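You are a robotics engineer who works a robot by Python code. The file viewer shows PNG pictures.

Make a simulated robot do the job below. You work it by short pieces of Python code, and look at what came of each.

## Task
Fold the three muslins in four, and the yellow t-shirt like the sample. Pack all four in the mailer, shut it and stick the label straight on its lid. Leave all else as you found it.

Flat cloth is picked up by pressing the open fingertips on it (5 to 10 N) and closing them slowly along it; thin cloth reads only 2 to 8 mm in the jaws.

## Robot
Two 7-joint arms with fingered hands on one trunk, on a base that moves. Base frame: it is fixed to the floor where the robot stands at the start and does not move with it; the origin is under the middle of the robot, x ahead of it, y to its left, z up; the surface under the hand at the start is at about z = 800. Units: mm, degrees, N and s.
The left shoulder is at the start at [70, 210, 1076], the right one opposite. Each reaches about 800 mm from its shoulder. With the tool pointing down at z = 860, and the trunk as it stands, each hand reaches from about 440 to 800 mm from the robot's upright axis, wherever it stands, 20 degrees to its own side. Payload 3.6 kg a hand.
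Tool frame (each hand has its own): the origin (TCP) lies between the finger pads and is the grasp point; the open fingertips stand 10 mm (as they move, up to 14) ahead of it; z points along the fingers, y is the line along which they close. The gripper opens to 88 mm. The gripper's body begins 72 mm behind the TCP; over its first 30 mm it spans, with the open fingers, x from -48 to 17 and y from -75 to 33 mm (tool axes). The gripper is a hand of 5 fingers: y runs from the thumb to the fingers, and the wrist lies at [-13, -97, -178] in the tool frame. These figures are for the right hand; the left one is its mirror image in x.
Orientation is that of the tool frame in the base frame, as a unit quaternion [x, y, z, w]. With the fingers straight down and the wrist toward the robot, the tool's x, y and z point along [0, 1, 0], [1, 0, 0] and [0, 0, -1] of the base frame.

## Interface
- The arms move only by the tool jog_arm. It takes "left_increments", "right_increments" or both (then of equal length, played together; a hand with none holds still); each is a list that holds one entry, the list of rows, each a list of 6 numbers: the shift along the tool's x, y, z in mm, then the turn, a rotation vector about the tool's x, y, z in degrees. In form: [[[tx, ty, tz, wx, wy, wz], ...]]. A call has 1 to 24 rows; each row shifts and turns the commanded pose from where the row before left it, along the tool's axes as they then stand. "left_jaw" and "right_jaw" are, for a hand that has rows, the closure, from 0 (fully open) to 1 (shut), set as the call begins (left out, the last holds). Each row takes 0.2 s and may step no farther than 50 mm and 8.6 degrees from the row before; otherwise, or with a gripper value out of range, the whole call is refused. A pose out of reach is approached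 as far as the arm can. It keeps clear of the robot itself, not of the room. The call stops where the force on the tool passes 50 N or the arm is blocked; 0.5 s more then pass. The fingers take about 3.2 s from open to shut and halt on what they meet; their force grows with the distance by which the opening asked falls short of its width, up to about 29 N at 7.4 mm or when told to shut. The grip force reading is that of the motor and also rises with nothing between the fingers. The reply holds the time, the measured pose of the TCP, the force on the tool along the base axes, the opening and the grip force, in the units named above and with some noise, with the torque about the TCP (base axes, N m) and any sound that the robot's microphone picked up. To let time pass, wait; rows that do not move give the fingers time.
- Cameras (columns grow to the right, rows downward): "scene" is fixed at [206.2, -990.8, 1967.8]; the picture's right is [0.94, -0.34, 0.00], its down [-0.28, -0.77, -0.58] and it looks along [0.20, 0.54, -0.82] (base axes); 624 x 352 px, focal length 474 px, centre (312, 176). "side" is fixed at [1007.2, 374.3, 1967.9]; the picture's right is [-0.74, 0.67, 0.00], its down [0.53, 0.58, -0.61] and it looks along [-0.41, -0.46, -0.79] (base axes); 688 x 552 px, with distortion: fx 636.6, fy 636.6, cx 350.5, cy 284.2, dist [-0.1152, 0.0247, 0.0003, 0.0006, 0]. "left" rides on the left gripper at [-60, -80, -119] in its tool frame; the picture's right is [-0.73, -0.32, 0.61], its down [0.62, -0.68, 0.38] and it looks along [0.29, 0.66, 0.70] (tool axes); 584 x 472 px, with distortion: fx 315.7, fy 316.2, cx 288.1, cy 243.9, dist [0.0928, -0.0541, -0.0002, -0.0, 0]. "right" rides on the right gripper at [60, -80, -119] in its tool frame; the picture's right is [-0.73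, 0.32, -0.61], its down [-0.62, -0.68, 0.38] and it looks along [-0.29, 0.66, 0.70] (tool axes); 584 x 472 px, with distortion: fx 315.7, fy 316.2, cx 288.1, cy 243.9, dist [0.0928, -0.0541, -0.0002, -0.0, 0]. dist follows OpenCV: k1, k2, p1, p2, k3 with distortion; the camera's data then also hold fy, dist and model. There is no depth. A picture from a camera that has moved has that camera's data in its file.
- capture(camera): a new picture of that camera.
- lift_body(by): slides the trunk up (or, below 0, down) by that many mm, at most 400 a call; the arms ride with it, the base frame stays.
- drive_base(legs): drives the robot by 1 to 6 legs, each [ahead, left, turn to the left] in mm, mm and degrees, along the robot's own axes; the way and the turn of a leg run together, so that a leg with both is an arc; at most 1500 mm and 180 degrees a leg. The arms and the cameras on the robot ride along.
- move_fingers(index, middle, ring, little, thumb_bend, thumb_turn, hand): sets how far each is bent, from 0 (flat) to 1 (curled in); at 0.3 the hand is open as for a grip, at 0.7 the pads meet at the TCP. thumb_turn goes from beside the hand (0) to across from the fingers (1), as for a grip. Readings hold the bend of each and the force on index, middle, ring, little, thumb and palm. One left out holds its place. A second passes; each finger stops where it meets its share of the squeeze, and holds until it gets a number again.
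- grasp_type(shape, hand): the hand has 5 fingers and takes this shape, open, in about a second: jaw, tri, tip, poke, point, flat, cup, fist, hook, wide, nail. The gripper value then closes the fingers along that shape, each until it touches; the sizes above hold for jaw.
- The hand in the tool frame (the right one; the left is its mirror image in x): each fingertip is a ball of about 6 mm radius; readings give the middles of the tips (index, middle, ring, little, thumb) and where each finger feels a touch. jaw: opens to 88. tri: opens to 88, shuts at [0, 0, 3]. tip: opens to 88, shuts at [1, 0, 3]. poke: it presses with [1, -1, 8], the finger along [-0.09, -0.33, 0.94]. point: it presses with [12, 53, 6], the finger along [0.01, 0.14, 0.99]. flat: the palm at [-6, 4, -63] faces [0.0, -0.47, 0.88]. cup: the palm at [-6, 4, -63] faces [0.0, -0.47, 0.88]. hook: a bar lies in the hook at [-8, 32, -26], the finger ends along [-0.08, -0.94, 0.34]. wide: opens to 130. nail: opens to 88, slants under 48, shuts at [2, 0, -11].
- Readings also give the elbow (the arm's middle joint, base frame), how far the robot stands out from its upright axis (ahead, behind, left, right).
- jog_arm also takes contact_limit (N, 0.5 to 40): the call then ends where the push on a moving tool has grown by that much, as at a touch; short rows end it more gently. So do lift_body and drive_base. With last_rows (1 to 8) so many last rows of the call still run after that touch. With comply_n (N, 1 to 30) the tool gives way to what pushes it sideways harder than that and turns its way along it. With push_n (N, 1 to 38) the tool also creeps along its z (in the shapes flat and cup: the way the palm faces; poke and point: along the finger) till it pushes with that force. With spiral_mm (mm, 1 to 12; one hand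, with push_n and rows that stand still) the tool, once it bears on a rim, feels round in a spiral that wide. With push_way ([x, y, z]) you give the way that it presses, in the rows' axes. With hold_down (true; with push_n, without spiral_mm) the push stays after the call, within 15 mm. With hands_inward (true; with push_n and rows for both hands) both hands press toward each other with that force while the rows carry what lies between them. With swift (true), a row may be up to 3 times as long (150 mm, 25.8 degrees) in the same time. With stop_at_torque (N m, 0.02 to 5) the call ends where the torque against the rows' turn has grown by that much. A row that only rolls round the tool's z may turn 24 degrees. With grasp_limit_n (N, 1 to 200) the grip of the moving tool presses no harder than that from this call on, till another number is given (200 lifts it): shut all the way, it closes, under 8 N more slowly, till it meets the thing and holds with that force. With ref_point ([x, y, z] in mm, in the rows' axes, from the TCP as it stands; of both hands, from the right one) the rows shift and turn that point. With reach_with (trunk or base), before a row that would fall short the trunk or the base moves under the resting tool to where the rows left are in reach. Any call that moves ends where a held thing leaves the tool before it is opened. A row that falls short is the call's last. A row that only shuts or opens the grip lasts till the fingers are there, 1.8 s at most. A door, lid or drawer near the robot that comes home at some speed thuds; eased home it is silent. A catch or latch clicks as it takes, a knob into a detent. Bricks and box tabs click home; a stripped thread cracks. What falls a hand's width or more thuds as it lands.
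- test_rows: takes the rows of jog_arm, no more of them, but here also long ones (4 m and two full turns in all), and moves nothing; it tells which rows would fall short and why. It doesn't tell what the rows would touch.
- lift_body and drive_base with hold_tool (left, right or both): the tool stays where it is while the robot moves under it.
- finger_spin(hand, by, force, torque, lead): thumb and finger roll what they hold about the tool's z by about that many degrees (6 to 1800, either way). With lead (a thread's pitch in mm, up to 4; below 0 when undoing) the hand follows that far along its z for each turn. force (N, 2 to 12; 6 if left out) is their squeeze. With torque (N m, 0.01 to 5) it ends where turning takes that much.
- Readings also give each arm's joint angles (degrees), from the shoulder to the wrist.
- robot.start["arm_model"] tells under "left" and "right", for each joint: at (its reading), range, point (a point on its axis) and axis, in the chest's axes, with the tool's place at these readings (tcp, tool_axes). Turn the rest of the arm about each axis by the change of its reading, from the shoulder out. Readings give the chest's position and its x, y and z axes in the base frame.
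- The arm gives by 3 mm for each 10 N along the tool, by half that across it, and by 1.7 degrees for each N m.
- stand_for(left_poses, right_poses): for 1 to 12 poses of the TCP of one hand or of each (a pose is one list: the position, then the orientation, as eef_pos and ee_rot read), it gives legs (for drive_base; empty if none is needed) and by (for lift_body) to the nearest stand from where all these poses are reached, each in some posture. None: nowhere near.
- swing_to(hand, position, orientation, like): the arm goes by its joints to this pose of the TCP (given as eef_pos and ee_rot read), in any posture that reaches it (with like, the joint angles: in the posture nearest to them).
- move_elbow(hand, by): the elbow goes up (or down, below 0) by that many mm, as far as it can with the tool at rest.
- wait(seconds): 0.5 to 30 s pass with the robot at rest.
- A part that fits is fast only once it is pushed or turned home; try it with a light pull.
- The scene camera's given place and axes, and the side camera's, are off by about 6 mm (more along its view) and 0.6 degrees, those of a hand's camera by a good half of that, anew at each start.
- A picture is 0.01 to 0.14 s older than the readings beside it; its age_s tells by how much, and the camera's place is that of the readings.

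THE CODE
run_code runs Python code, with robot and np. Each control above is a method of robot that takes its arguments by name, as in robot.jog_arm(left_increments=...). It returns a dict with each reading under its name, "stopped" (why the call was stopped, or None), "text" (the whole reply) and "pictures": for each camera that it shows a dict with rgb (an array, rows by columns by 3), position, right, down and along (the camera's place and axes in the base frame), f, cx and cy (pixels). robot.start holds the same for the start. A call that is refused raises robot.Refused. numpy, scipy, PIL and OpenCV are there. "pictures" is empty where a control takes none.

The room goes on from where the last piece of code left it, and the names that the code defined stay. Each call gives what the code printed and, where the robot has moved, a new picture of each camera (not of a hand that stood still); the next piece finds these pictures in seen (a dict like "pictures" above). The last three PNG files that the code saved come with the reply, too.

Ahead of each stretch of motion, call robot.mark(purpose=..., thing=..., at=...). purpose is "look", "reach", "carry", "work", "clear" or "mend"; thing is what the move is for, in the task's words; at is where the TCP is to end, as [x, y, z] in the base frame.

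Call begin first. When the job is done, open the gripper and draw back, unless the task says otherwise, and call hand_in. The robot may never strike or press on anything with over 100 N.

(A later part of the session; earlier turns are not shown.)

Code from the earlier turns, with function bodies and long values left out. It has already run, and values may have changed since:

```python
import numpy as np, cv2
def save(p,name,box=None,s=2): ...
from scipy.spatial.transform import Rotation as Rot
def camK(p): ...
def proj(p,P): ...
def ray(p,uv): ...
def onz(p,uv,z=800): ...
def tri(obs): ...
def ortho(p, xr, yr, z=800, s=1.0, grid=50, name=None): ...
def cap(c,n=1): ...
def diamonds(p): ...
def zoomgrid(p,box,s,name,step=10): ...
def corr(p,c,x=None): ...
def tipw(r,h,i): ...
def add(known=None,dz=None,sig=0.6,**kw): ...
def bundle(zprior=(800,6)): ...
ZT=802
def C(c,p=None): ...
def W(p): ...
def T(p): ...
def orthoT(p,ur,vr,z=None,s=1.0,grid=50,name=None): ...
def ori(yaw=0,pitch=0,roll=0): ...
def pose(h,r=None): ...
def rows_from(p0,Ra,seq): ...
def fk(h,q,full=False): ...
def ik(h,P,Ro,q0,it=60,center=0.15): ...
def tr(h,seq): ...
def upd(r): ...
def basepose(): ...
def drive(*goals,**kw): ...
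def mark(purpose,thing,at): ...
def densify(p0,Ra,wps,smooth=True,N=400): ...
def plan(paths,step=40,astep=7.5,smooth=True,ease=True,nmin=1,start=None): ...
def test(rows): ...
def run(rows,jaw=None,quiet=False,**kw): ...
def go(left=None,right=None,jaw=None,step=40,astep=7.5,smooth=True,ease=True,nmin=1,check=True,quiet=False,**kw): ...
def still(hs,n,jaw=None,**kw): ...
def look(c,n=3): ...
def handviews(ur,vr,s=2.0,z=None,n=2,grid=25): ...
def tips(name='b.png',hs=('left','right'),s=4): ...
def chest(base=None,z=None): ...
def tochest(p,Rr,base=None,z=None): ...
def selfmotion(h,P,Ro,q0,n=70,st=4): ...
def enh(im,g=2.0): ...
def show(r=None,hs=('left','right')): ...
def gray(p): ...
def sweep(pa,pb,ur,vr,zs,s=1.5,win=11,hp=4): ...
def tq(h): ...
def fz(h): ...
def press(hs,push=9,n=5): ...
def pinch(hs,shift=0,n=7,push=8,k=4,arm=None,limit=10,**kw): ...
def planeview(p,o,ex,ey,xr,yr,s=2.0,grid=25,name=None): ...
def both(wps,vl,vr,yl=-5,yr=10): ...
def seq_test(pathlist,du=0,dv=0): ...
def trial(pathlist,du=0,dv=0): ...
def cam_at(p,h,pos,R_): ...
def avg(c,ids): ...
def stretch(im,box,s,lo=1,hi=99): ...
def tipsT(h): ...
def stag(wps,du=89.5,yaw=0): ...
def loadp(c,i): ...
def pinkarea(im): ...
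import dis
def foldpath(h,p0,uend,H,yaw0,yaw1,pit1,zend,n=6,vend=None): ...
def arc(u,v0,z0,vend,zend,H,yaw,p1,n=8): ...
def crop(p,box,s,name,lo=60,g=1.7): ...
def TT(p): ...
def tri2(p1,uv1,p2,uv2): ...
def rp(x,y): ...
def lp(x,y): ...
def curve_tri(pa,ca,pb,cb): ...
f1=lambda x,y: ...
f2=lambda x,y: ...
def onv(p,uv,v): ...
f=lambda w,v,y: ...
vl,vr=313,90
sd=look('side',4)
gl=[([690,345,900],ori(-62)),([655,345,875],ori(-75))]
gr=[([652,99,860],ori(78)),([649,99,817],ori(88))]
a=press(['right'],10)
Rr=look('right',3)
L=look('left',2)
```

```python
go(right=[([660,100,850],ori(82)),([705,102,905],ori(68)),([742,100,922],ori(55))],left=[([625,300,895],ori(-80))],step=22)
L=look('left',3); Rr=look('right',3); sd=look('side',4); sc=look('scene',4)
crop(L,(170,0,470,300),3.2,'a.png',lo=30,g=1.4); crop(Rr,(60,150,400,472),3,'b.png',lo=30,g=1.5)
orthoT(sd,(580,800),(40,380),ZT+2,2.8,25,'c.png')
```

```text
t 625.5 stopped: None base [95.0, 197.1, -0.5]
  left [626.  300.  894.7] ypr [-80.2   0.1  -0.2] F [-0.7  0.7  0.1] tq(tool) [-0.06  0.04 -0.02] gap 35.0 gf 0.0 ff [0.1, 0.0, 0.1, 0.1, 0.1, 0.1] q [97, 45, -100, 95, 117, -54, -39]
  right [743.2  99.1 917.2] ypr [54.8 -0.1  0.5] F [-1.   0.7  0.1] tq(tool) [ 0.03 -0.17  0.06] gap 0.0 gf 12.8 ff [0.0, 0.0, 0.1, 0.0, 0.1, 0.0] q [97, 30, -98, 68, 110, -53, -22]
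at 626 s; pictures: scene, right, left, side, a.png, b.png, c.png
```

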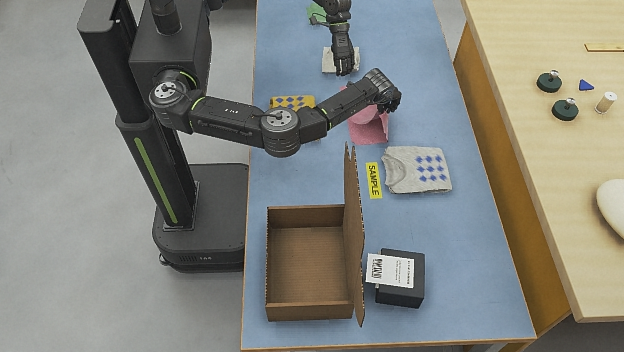

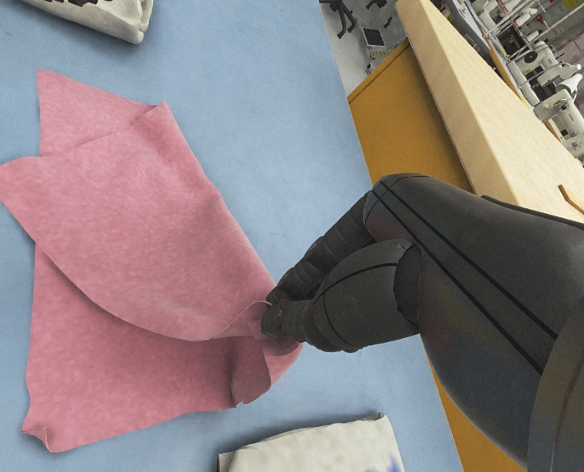

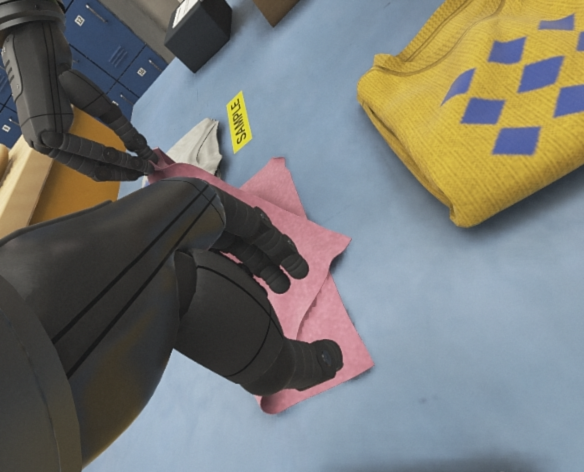

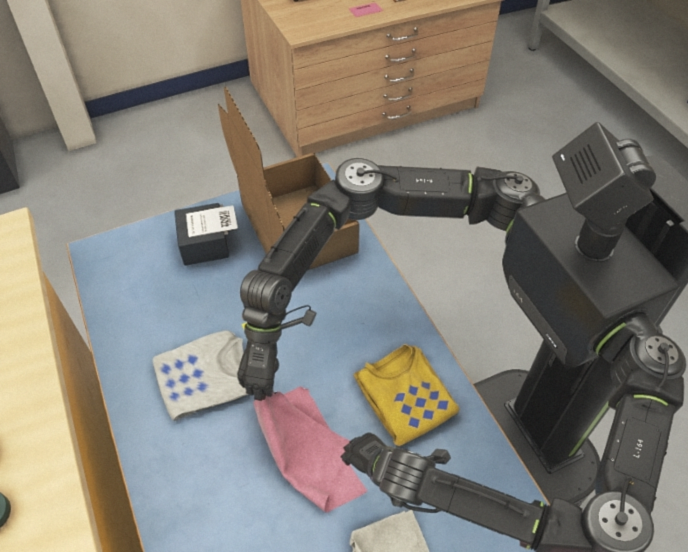

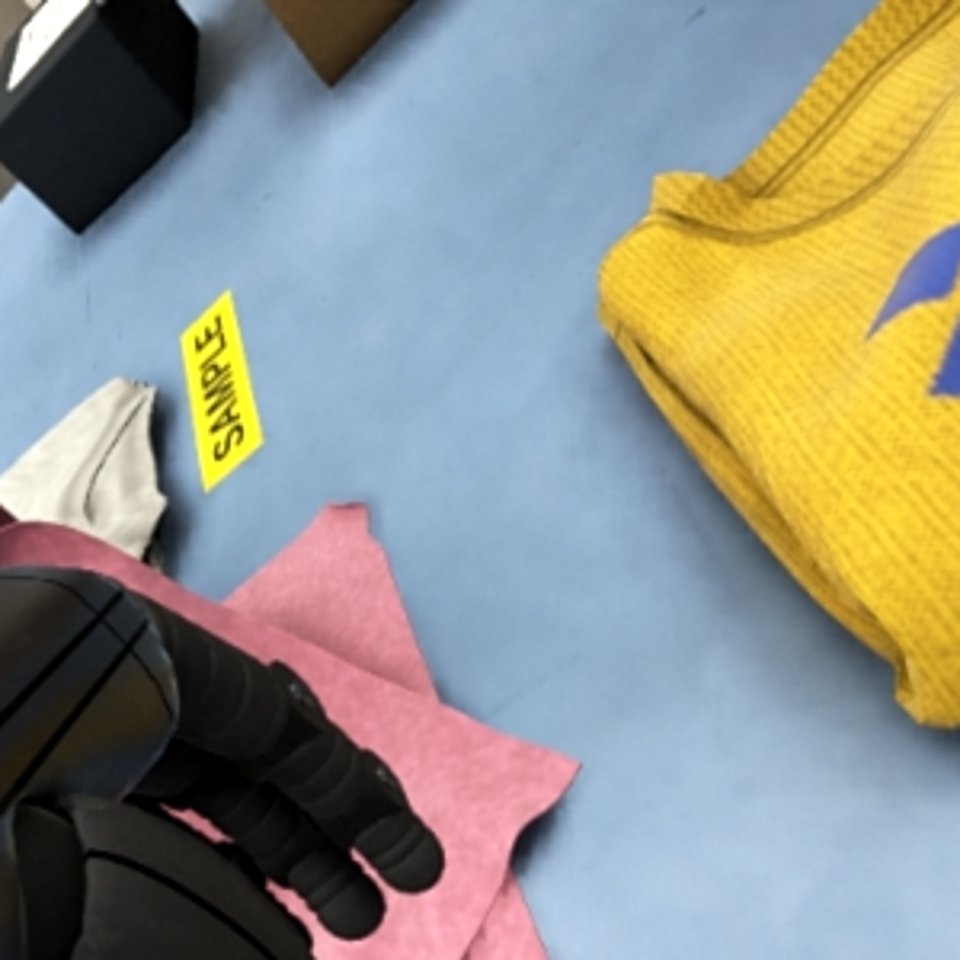

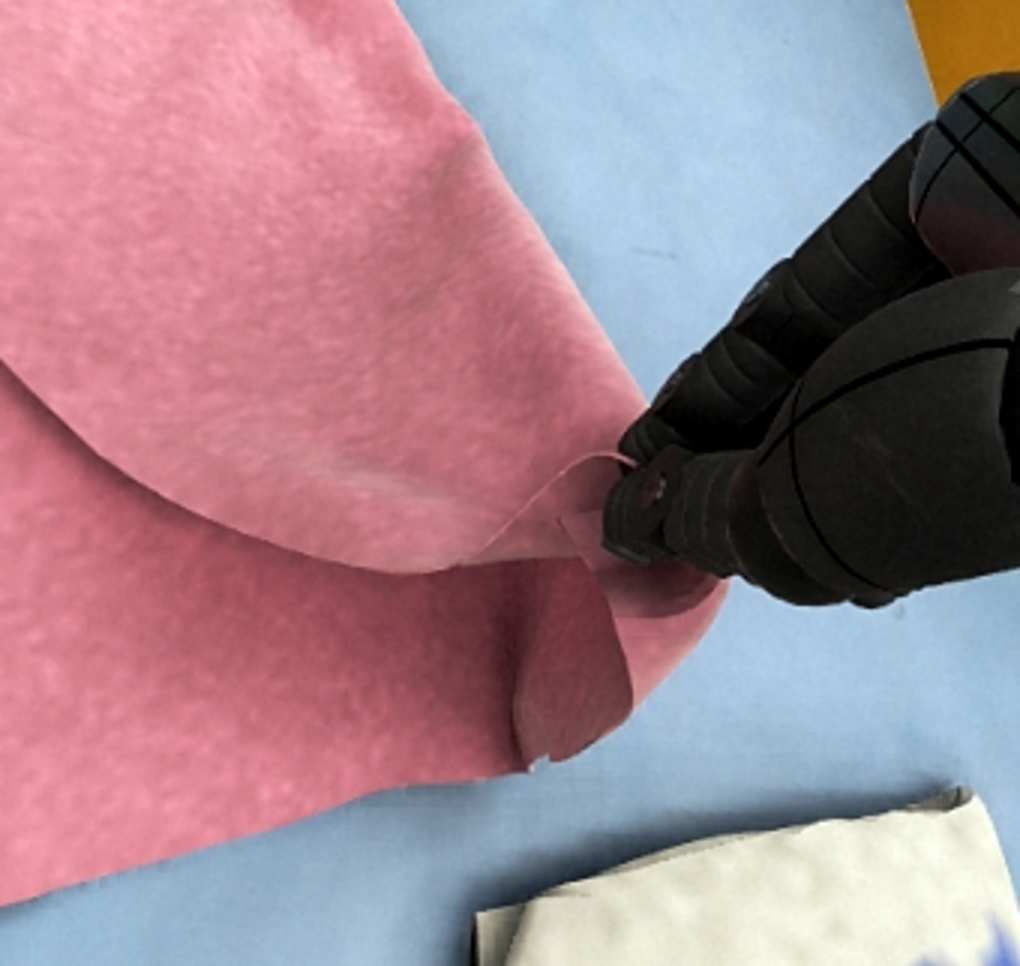

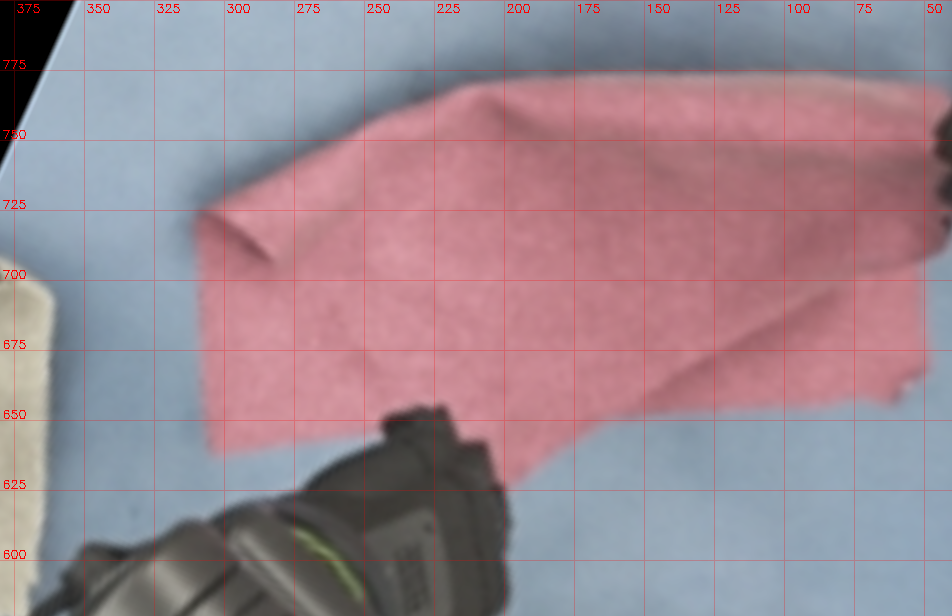

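```python
handviews((595,715),(150,330),4.2,z=ZT+3,grid=10)
print(TT(L['position']),TT(Rr['position']))
```

```text
[ 553.7  366.3 1014.7] [ 650.6   68.7 1035.7]
at 626 s; pictures: a.png
```

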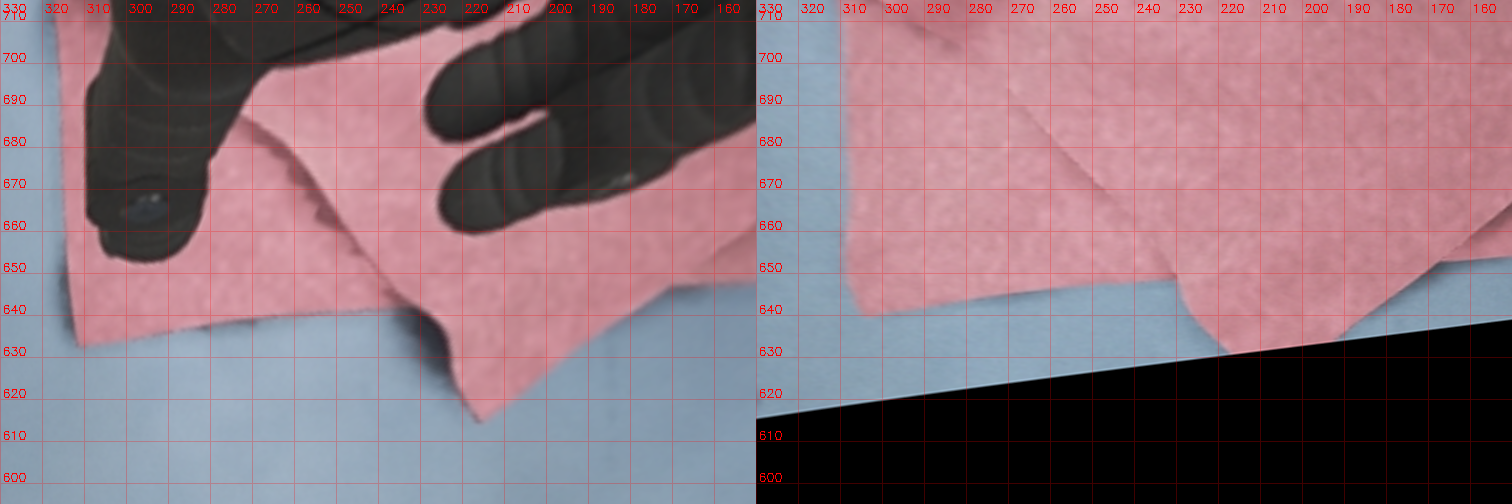

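```python
tr_=[([715,105,1020],ori(48)),([670,100,1120],ori(40)),([650,95,1185],ori(35))]
tl_=[([622,335,940],ori(-55,0,-18)),([622,335,985],ori(-30,0,-38)),([625,310,1000],ori(-12,0,-55))]
trial([{'left':tl_,'right':tr_}])
```

```text
every row is in reach
left fingertips at the last pose, as now bent (base frame): [[706.0, 89.0, 1002.0], [711.0, 95.0, 990.0], [716.0, 105.0, 981.0], [725.0, 118.0, 977.0], [667.0, 116.0, 998.0]]
right fingertips at the last pose, as now bent (base frame): [[650.0, -103.0, 1182.0], [652.0, -114.0, 1181.0], [653.0, -128.0, 1185.0], [658.0, -140.0, 1195.0], [641.0, -109.0, 1182.0]]
at 626 s; pictures: scene, side
```

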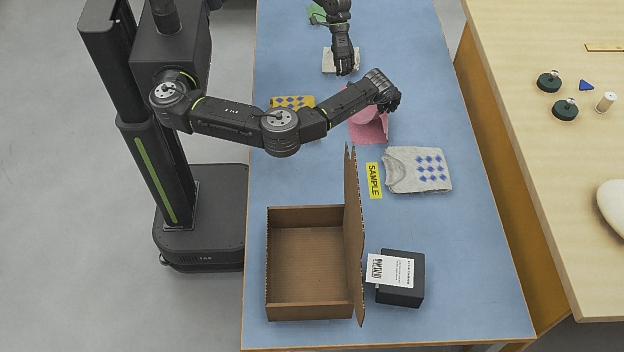

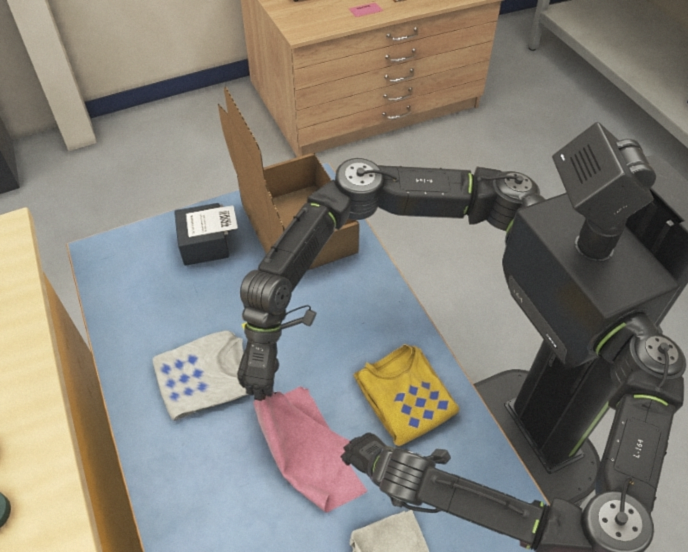

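```python
mark('mend','pink muslin',[650,95,1185])
go(left=tl_,right=tr_,jaw={'left':0.42},step=30,astep=6)
L=look('left',3); sd=look('side',4); sc=look('scene',4)
save(L,'a.png',None,1.8); save(sc,'b.png',(300,10,420,140),7); save(sd,'c.png',(240,290,420,480),5)
```

```text
t 629.7 stopped: None base [95.0, 197.1, -0.5]
  left [624.8 309.7 999.9] ypr [-12.   -0.1 -54.7] F [-2.9  1.5  0.5] tq(tool) [-0.34  0.1  -0.04] gap 49.7 gf 0.0 ff [0.0, 0.0, 0.0, 0.0, 0.0, 0.0] q [106, 63, -106, 109, 124, -27, 34]
  right [ 650.    95.8 1184.3] ypr [35.1 -0.1 -0.1] F [-0.8  0.9 -0.5] tq(tool) [-0.03 -0.14  0.08] gap 0.0 gf 12.6 ff [0.0, 0.0, 0.0, 0.1, 0.0, 0.0] q [133, 32, -102, 79, 115, -72, 13]
at 631 s; pictures: scene, right, left, side, a.png, b.png, c.png
```

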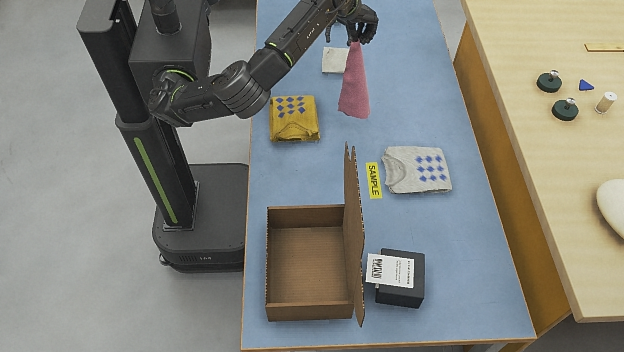

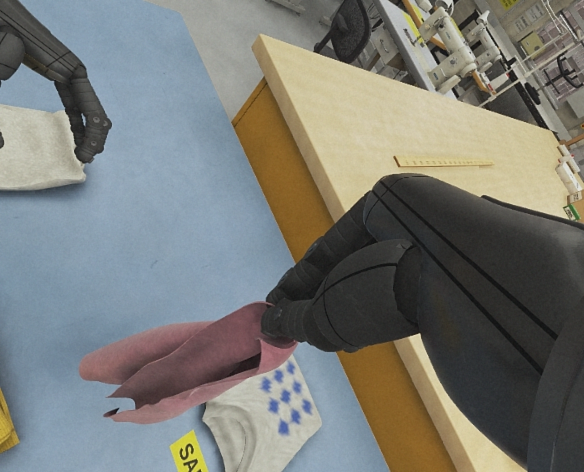

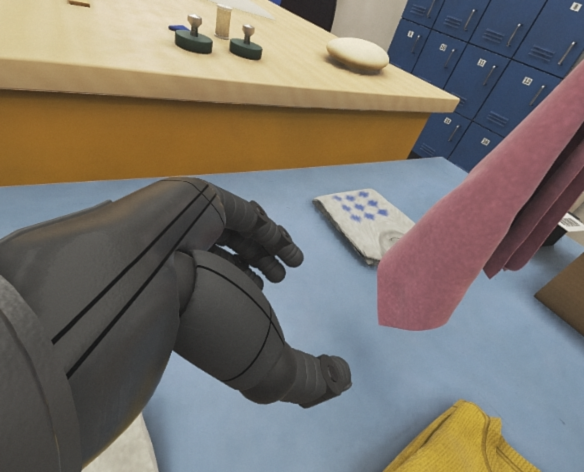

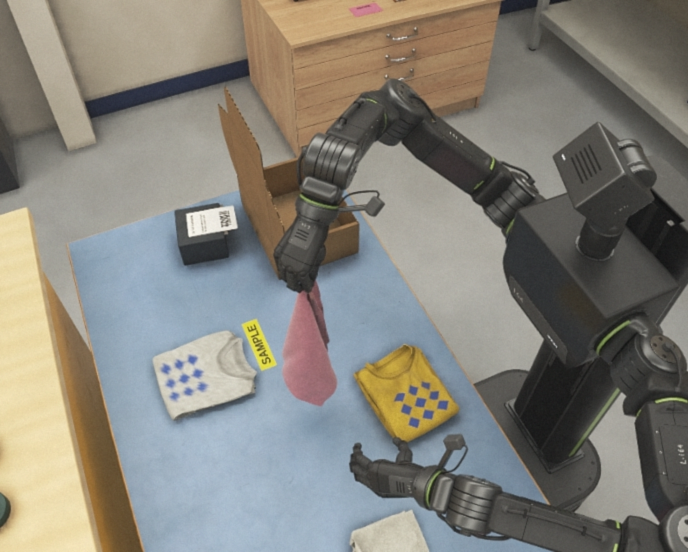

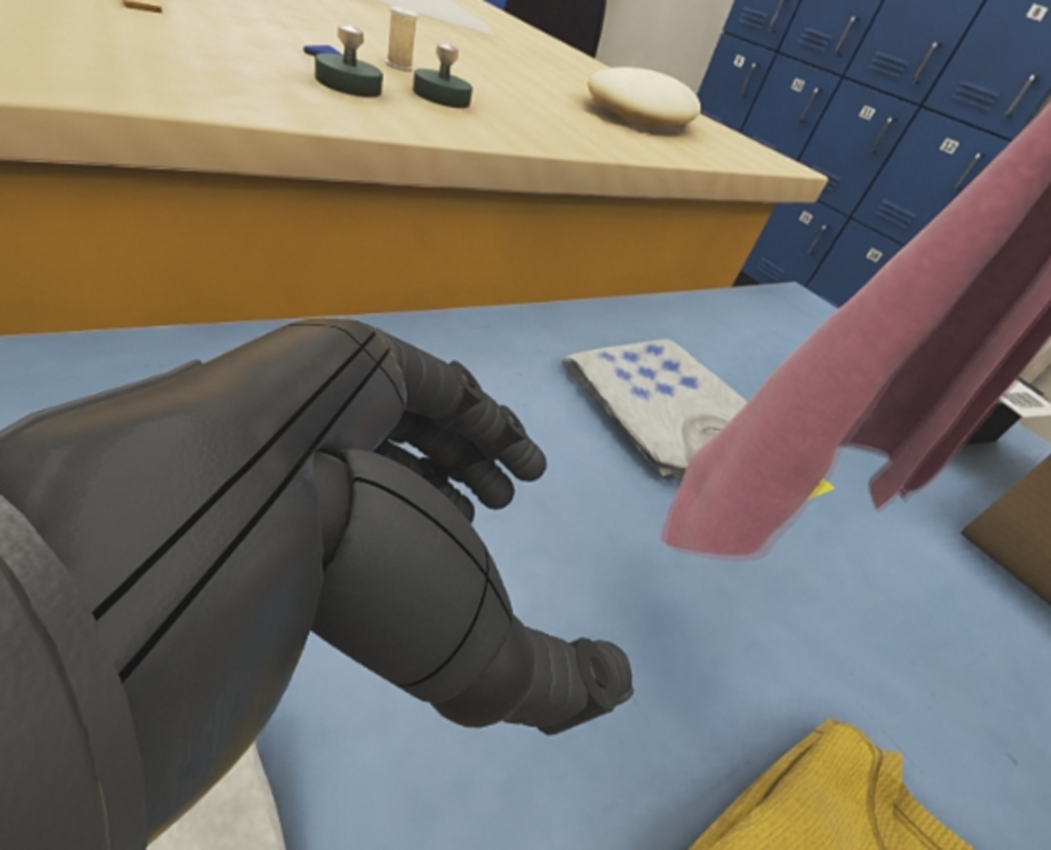

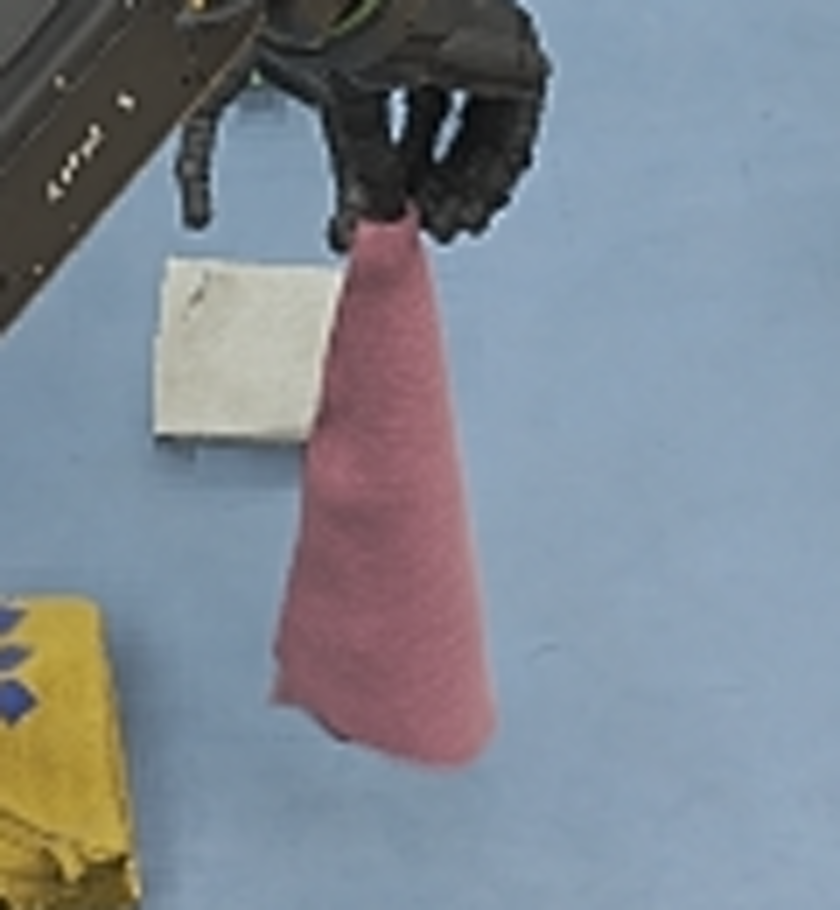

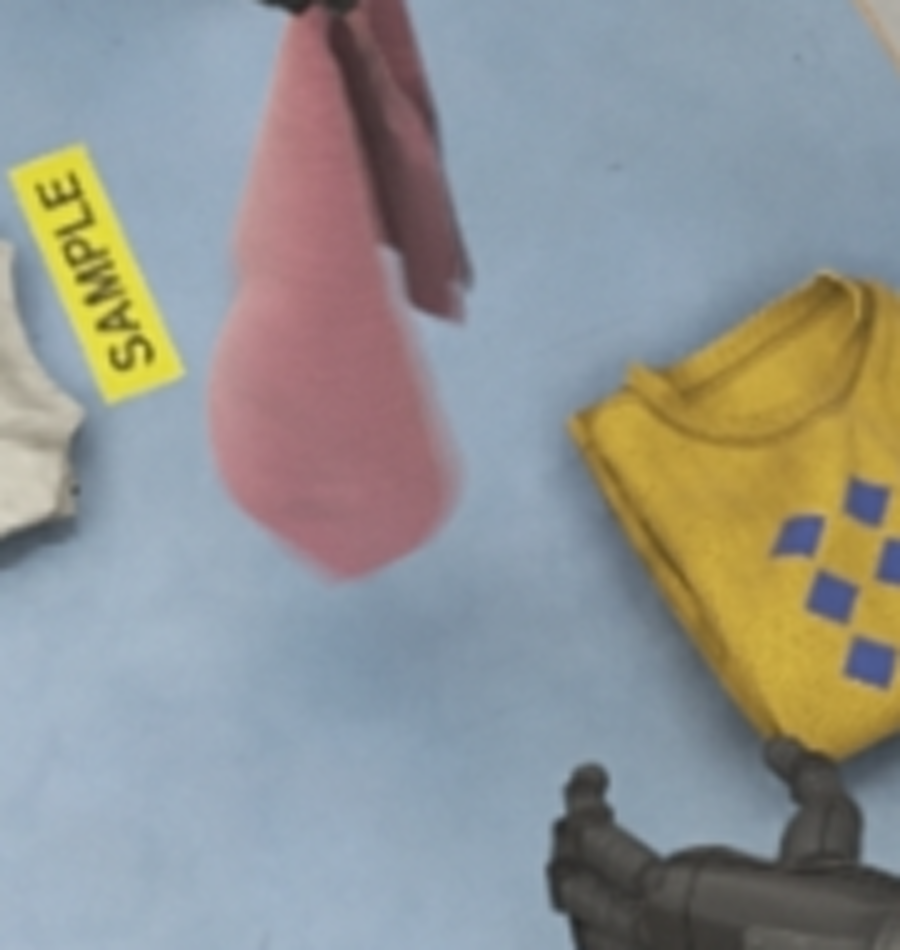

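```python
upd(robot.wait(seconds=1.5))
L=look('left',1); Rr=look('right',1); sd=look('side',1); sc=look('scene',2)
crop(L,(420,80,584,330),4,'a.png',lo=20,g=1.9); crop(Rr,(60,280,320,440),4.5,'b.png',lo=20,g=1.7); crop(sd,(270,280,350,410),7,'c.png',lo=30,g=1.6)
```

```text
at 636 s; pictures: scene, side, a.png, b.png, c.png
```

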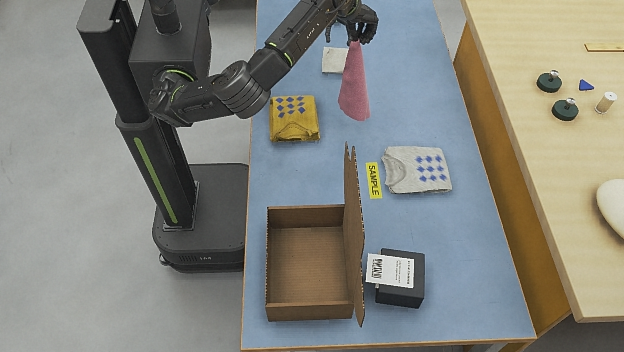

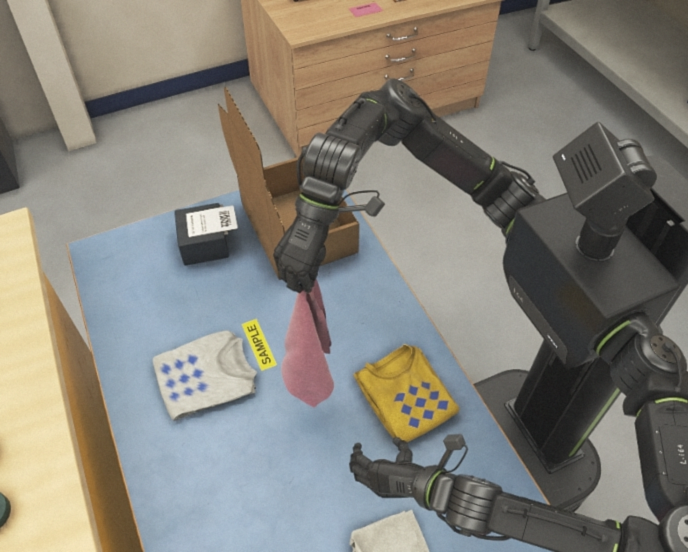

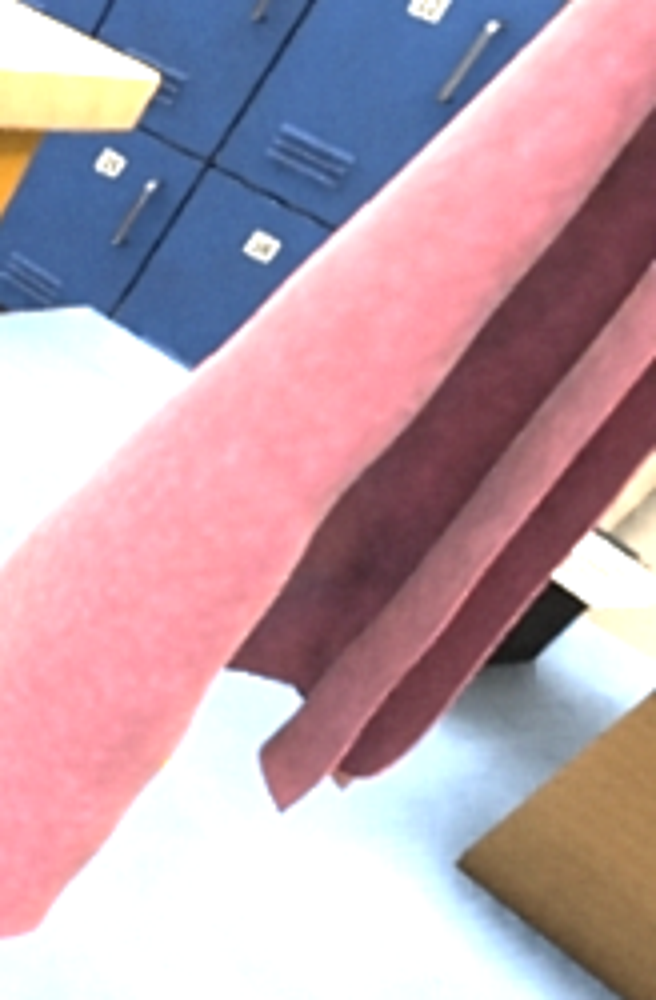

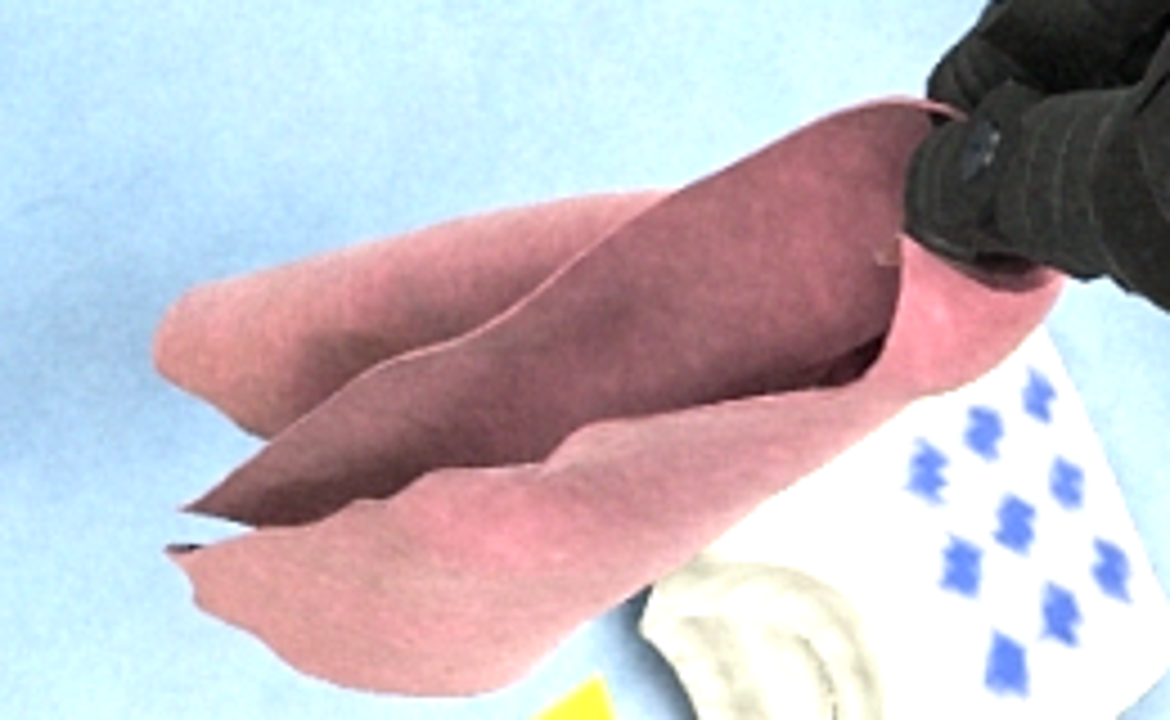

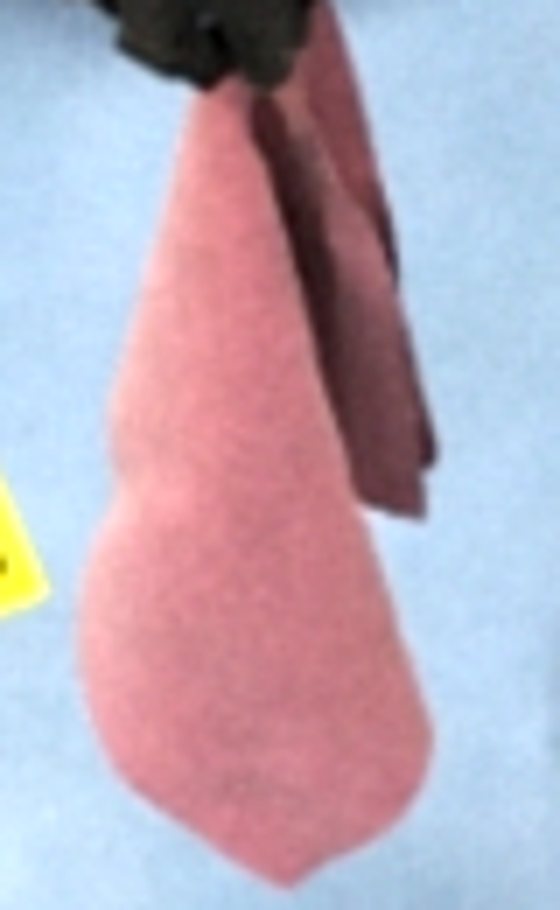

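```python
fl_=lambda x,y:(420+x/4-.5,80+y/4-.5); fr_=lambda x,y:(60+x/4.5-.5,280+y/4.5-.5)
print('L1',tri2(L,fl_(281,811),Rr,fr_(181,509)))
print('R2',tri2(L,fl_(343,787),Rr,fr_(166,550)))
e1R=[fr_(*q) for q in [(181,509),(270,440),(350,378),(400,355),(470,330),(560,272),(680,190),(800,125),(880,98)]]
e1L=[fl_(*q) for q in [(330,770),(380,700),(440,630),(480,575),(560,470),(650,360)]]
curve_tri(L,e1L,Rr,e1R)
print()
e2R=[fr_(*q) for q in [(166,550),(250,527),(330,515),(355,500),(390,497),(430,472),(540,462),(590,425),(700,405),(830,385),(880,350)]]
e2L=[fl_(*q) for q in [(400,755),(440,712),(490,650),(560,565),(650,455)]]
curve_tri(L,e2L,Rr,e2R)
```

```text
L1 (array([614.2,  87.7, 951.5]), 1.9)
R2 (array([609.1,  82.5, 962.3]), 0.1)
(array([612.3,  88.2, 966.4]), 0.3)
(array([614.5,  90.2, 986.1]), 0.0)
(array([ 615.4,   92. , 1005.2]), 0.1)
(array([ 616.8,   93.4, 1018.3]), 0.1)
(array([ 619. ,   95.8, 1041.3]), 0.1)
(array([ 620.2,   97.3, 1063.1]), 0.0)

(array([606.3,  83.1, 976.1]), 0.9)
(array([606.5,  83.3, 988.4]), 0.1)
(array([ 608.4,   82.9, 1003.9]), 0.2)
(array([ 610.4,   82.4, 1023.8]), 0.1)
(array([ 612.9,   80.9, 1046.9]), 0.0)
at 636 s; pictures: none, as the robot has not moved
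```

```python
noseR=[fr_(*q) for q in [(153,352),(175,305),(250,275),(400,235),(550,205),(660,190)]]
noseL=[fl_(*q) for q in [(40,925),(100,850),(170,755),(225,665),(290,570),(340,490),(420,400),(500,290),(600,175)]]
curve_tri(L,noseL,Rr,noseR)
rl=ori(-90,0,-60); print(rl.as_matrix().round(2))
trial([{'left':[([590,230,1040],ori(-50,0,-58)),([565,106,1058],rl),([628,105,1040],rl),([626,99,968],rl)]}])
```

```text
(array([627.1, 120.6, 906.4]), 1.0)
(array([626.6, 124.7, 936.6]), 0.1)
(array([629. , 124.2, 965.5]), 0.1)
(array([632.8, 122.1, 987.5]), 0.1)
(array([ 636.2,  119.2, 1009.3]), 0.2)
(array([ 639.3,  117. , 1025.7]), 0.2)
(array([ 639.2,  114.8, 1044.9]), 0.2)
(array([ 641.8,  111.6, 1064.8]), 0.0)
(array([ 641.8,  108.9, 1085. ]), 0.2)
[[ 0.5   0.   -0.87]
 [ 0.   -1.   -0.  ]
 [-0.87 -0.   -0.5 ]]
left hand would fall short: row 2, 3, 4 (row 2: joint 5, 6 at its end (1 is at the shoulder); short by 50.0 mm and 16.0 degrees; no clear posture reaches the last pose from here; it does with the base 200.0 mm ahead and 0.0 to the left; with reach_with the robot looks for a place from which the rows are in reach)
left fingertips at the last pose, as now bent (base frame): [[612.0, -124.0, 970.0], [617.0, -127.0, 957.0], [627.0, -130.0, 947.0], [641.0, -135.0, 941.0], [634.0, -65.0, 966.0]]
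at 636 s; pictures: scene, side
```

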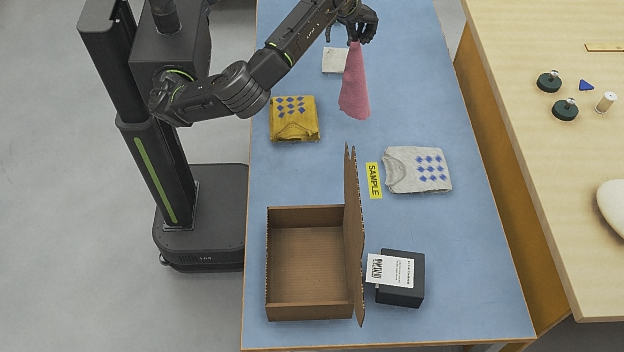

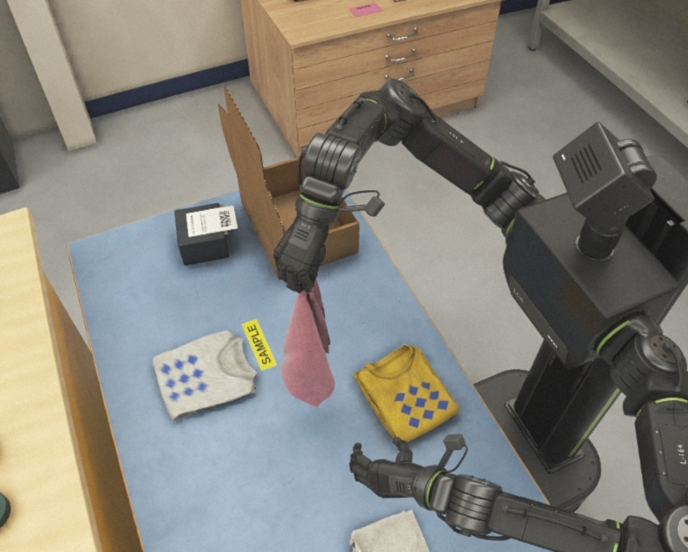

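```python
rl=ori(32,0,-60); print(rl.as_matrix().round(2))
zt=rl.as_matrix()[:,2]
g=np.array([647,143,1045.])
R0=([660,110,1185],ori(-22))
trial([{'left':[(g-75*zt,rl)],'right':[R0]},{'left':[(g+12*zt,rl),(g+12*zt+[-3,0,-76],rl)],'right':[R0,R0]},
  {'left':[([690,230,1010],ori(15,0,-30)),([760,320,1075],ori(-3,10,0))],'right':[([700,95,1150],ori(10)),([760,95,1075],ori(40,10))]}])
```

```text
[[-0.26  0.85  0.46]
 [ 0.42  0.53 -0.73]
 [-0.87  0.   -0.5 ]]
Traceback (most recent call last):
  File "code217", line 6, in <module>
    {'left':[([690,230,1010],ori(15,0,-30)),([760,320,1075],ori(-3,10,0))],'right':[([700,95,1150],ori(10)),([760,95,1075],ori(40,10))]}])
                             ~~~^^^^^^^^^^
  File "code10", line 7, in ori
    return Rot.from_euler('z',yaw,degrees=True)*R0*Rot.from_euler('x',-pitch,degrees=True)*Rot.from_euler('y',roll,degrees=True)
           ~~~~~~~~~~~~~~~~~~~~~~~~~~~~~~~~~~~~^~~
TypeError: Argument 'other' has incorrect type (expected scipy.spatial.transform._rotation.Rotation, got tuple)
at 636 s; pictures: none, as the robot has not moved
```

```python
R0=Rot.from_matrix(np.array([[0,1,0],[1,0,0],[0,0,-1.]]))
import types
def gl_names(co):
    s=set(i.argval for i in dis.get_instructions(co) if i.opname=='LOAD_GLOBAL')
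    for c in co.co_consts:
        if isinstance(c,types.CodeType): s|=gl_names(c)
    return s
used=set()
for k,v_ in list(globals().items()):
    if isinstance(v_,types.FunctionType) and v_.__globals__ is globals(): used|=gl_names(v_.__code__)
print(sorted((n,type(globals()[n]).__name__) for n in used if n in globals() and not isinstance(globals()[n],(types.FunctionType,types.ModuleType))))
print(ori(32,0,-60).as_matrix().round(2))
RP=([660,110,1185],ori(-22))
trial([{'left':[(g-75*zt,rl)],'right':[RP]},{'left':[(g+12*zt,rl),(g+12*zt+[-3,0,-76],rl)],'right':[RP,RP]},
  {'left':[([690,230,1010],ori(15,0,-30)),([760,320,1075],ori(-3,10,0))],'right':[([700,95,1150],ori(10)),([760,95,1075],ori(40,10))]}])
```

```text
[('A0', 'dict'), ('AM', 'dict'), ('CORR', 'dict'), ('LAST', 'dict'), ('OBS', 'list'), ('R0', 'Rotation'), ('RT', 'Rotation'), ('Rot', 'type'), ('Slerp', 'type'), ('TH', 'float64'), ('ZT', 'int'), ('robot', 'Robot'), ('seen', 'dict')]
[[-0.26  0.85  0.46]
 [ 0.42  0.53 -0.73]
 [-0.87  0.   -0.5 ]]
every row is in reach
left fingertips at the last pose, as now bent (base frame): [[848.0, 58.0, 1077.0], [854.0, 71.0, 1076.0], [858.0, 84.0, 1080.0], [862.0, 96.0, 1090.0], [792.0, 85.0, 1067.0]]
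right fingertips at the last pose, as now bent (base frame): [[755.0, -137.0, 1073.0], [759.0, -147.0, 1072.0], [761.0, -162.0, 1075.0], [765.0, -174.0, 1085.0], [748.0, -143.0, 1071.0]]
at 636 s; pictures: scene, side
```

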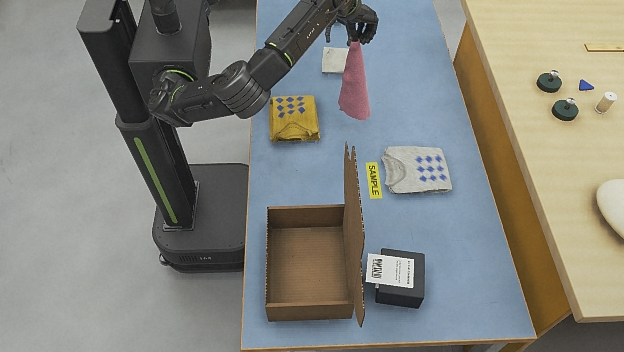

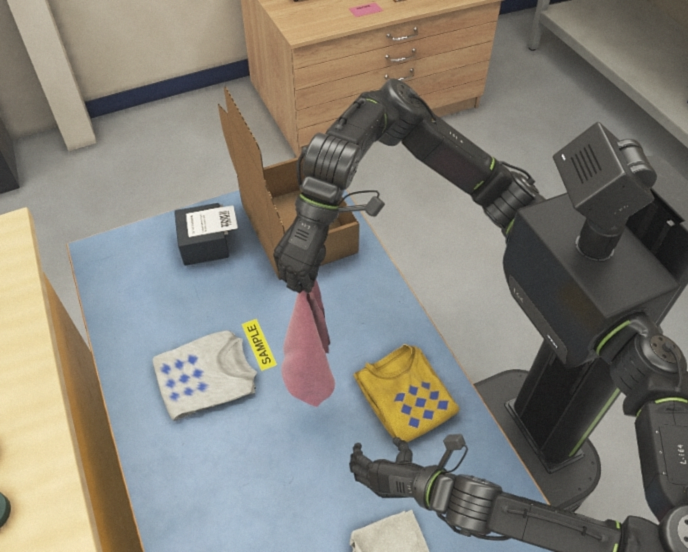

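```python
mark('mend','pink muslin',[650,135,965])
go(left=[(g-75*zt,rl)],right=[RP],jaw={'left':0.72},step=14,astep=4.5)
upd(robot.wait(seconds=2))
L=look('left',1); Rr=look('right',1); sd=look('side',1)
save(L,'a.png',None,1.8); crop(Rr,(60,280,320,440),4.5,'b.png',lo=20,g=1.7)
```

```text
t 639.6 stopped: None base [95.0, 197.1, -0.5]
  left [ 612.2  198.  1082.2] ypr [ 31.7   0.  -59.9] F [-2.  -0.9  2.2] tq(tool) [-0.26  0.25 -0.09] gap 25.5 gf 0.0 ff [0.0, 0.0, 0.0, 0.1, 0.0, 0.0] q [121, 38, -104, 129, 44, -67, 162]
  right [ 660.2  110.1 1184.3] ypr [-22.   -0.3  -0. ] F [-1.1  0.2 -0.5] tq(tool) [-0.17  0.03 -0.01] gap 0.0 gf 13.0 ff [0.0, 0.1, 0.0, 0.0, 0.0, 0.0] q [147, 13, -124, 75, 112, -80, 70]
at 642 s; pictures: scene, right, left, side, a.png, b.png
```

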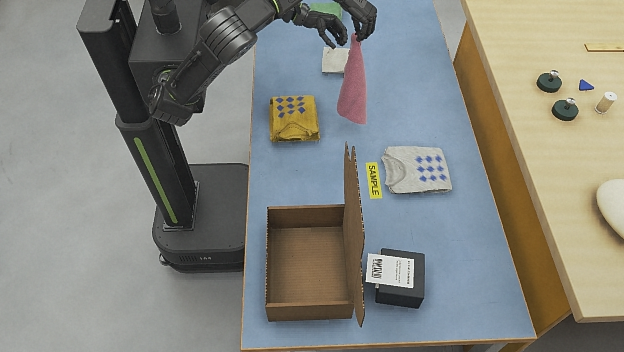

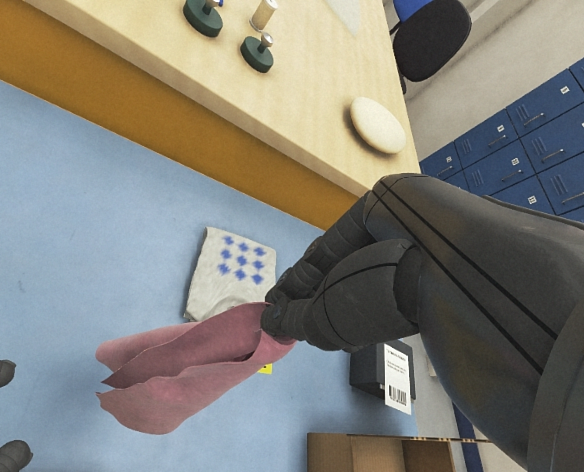

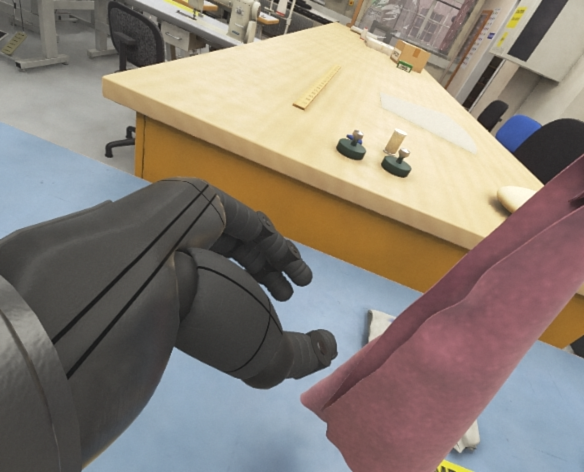

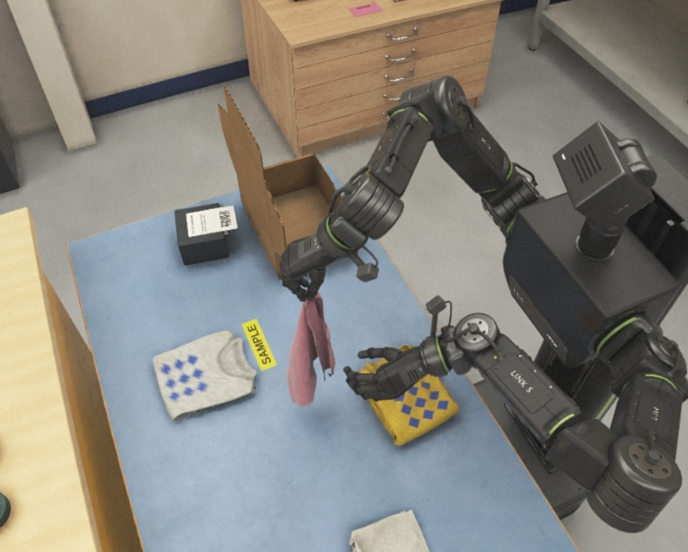

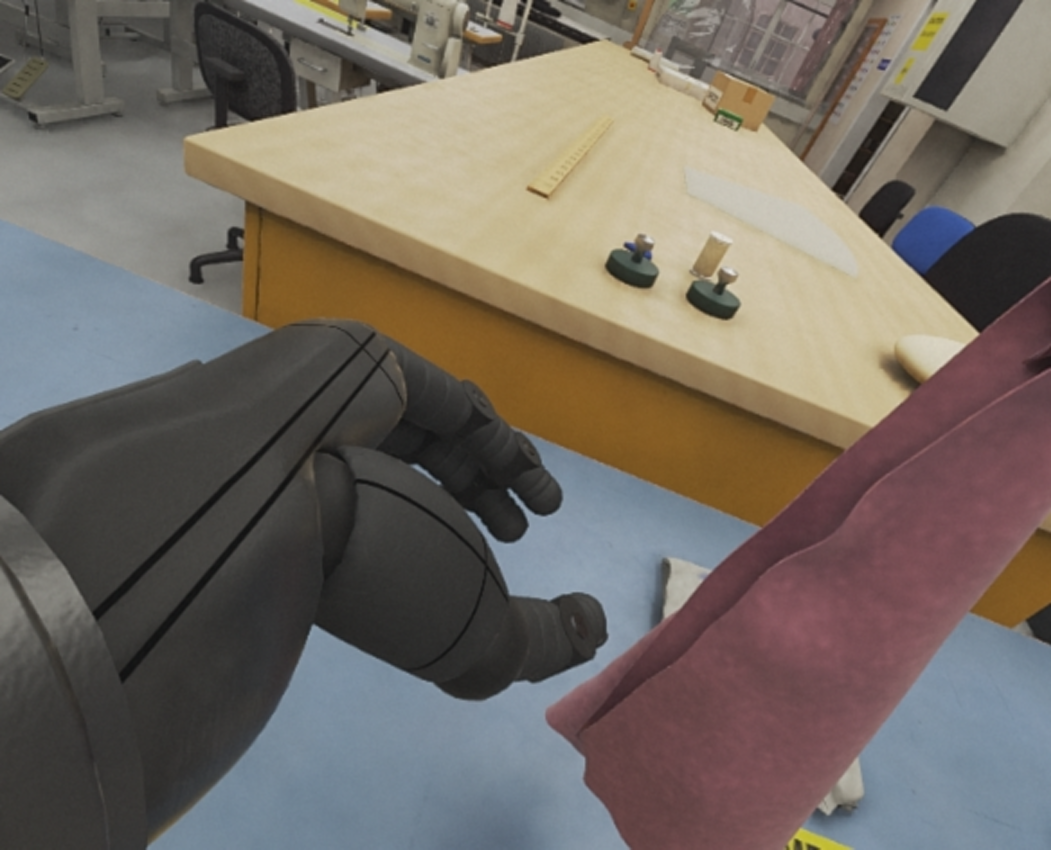

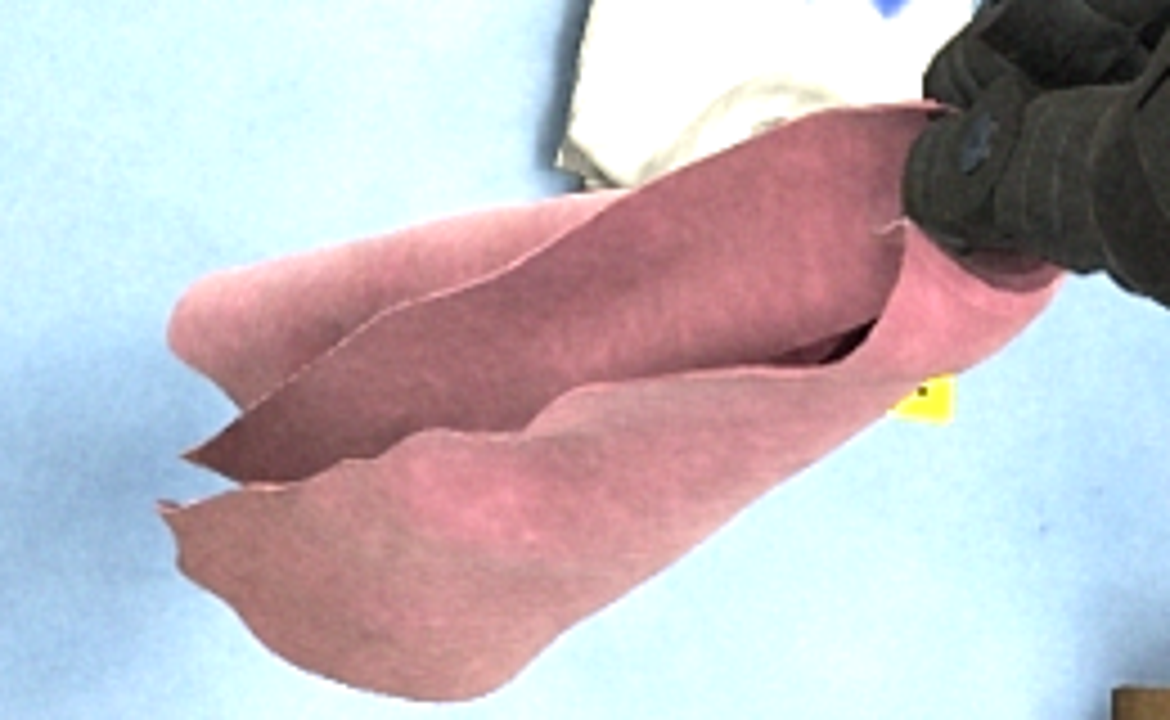

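```python
L=look('left',1); Rr=look('right',1); L2=look('left',1); R2_=look('right',1)
print(np.abs(np.asarray(L['rgb'],float)-np.asarray(L2['rgb'],float))[250:450,290:500].mean(), np.abs(np.asarray(Rr['rgb'],float)-np.asarray(R2_['rgb'],float))[330:440,80:200].mean())
L,Rr=L2,R2_
crop(L,(280,150,584,472),3.2,'a.png',lo=20,g=1.8); crop(Rr,(60,280,320,440),4.5,'b.png',lo=20,g=1.7)
```

```text
6.032460317460317 2.89739898989899
at 646 s; pictures: a.png, b.png
```

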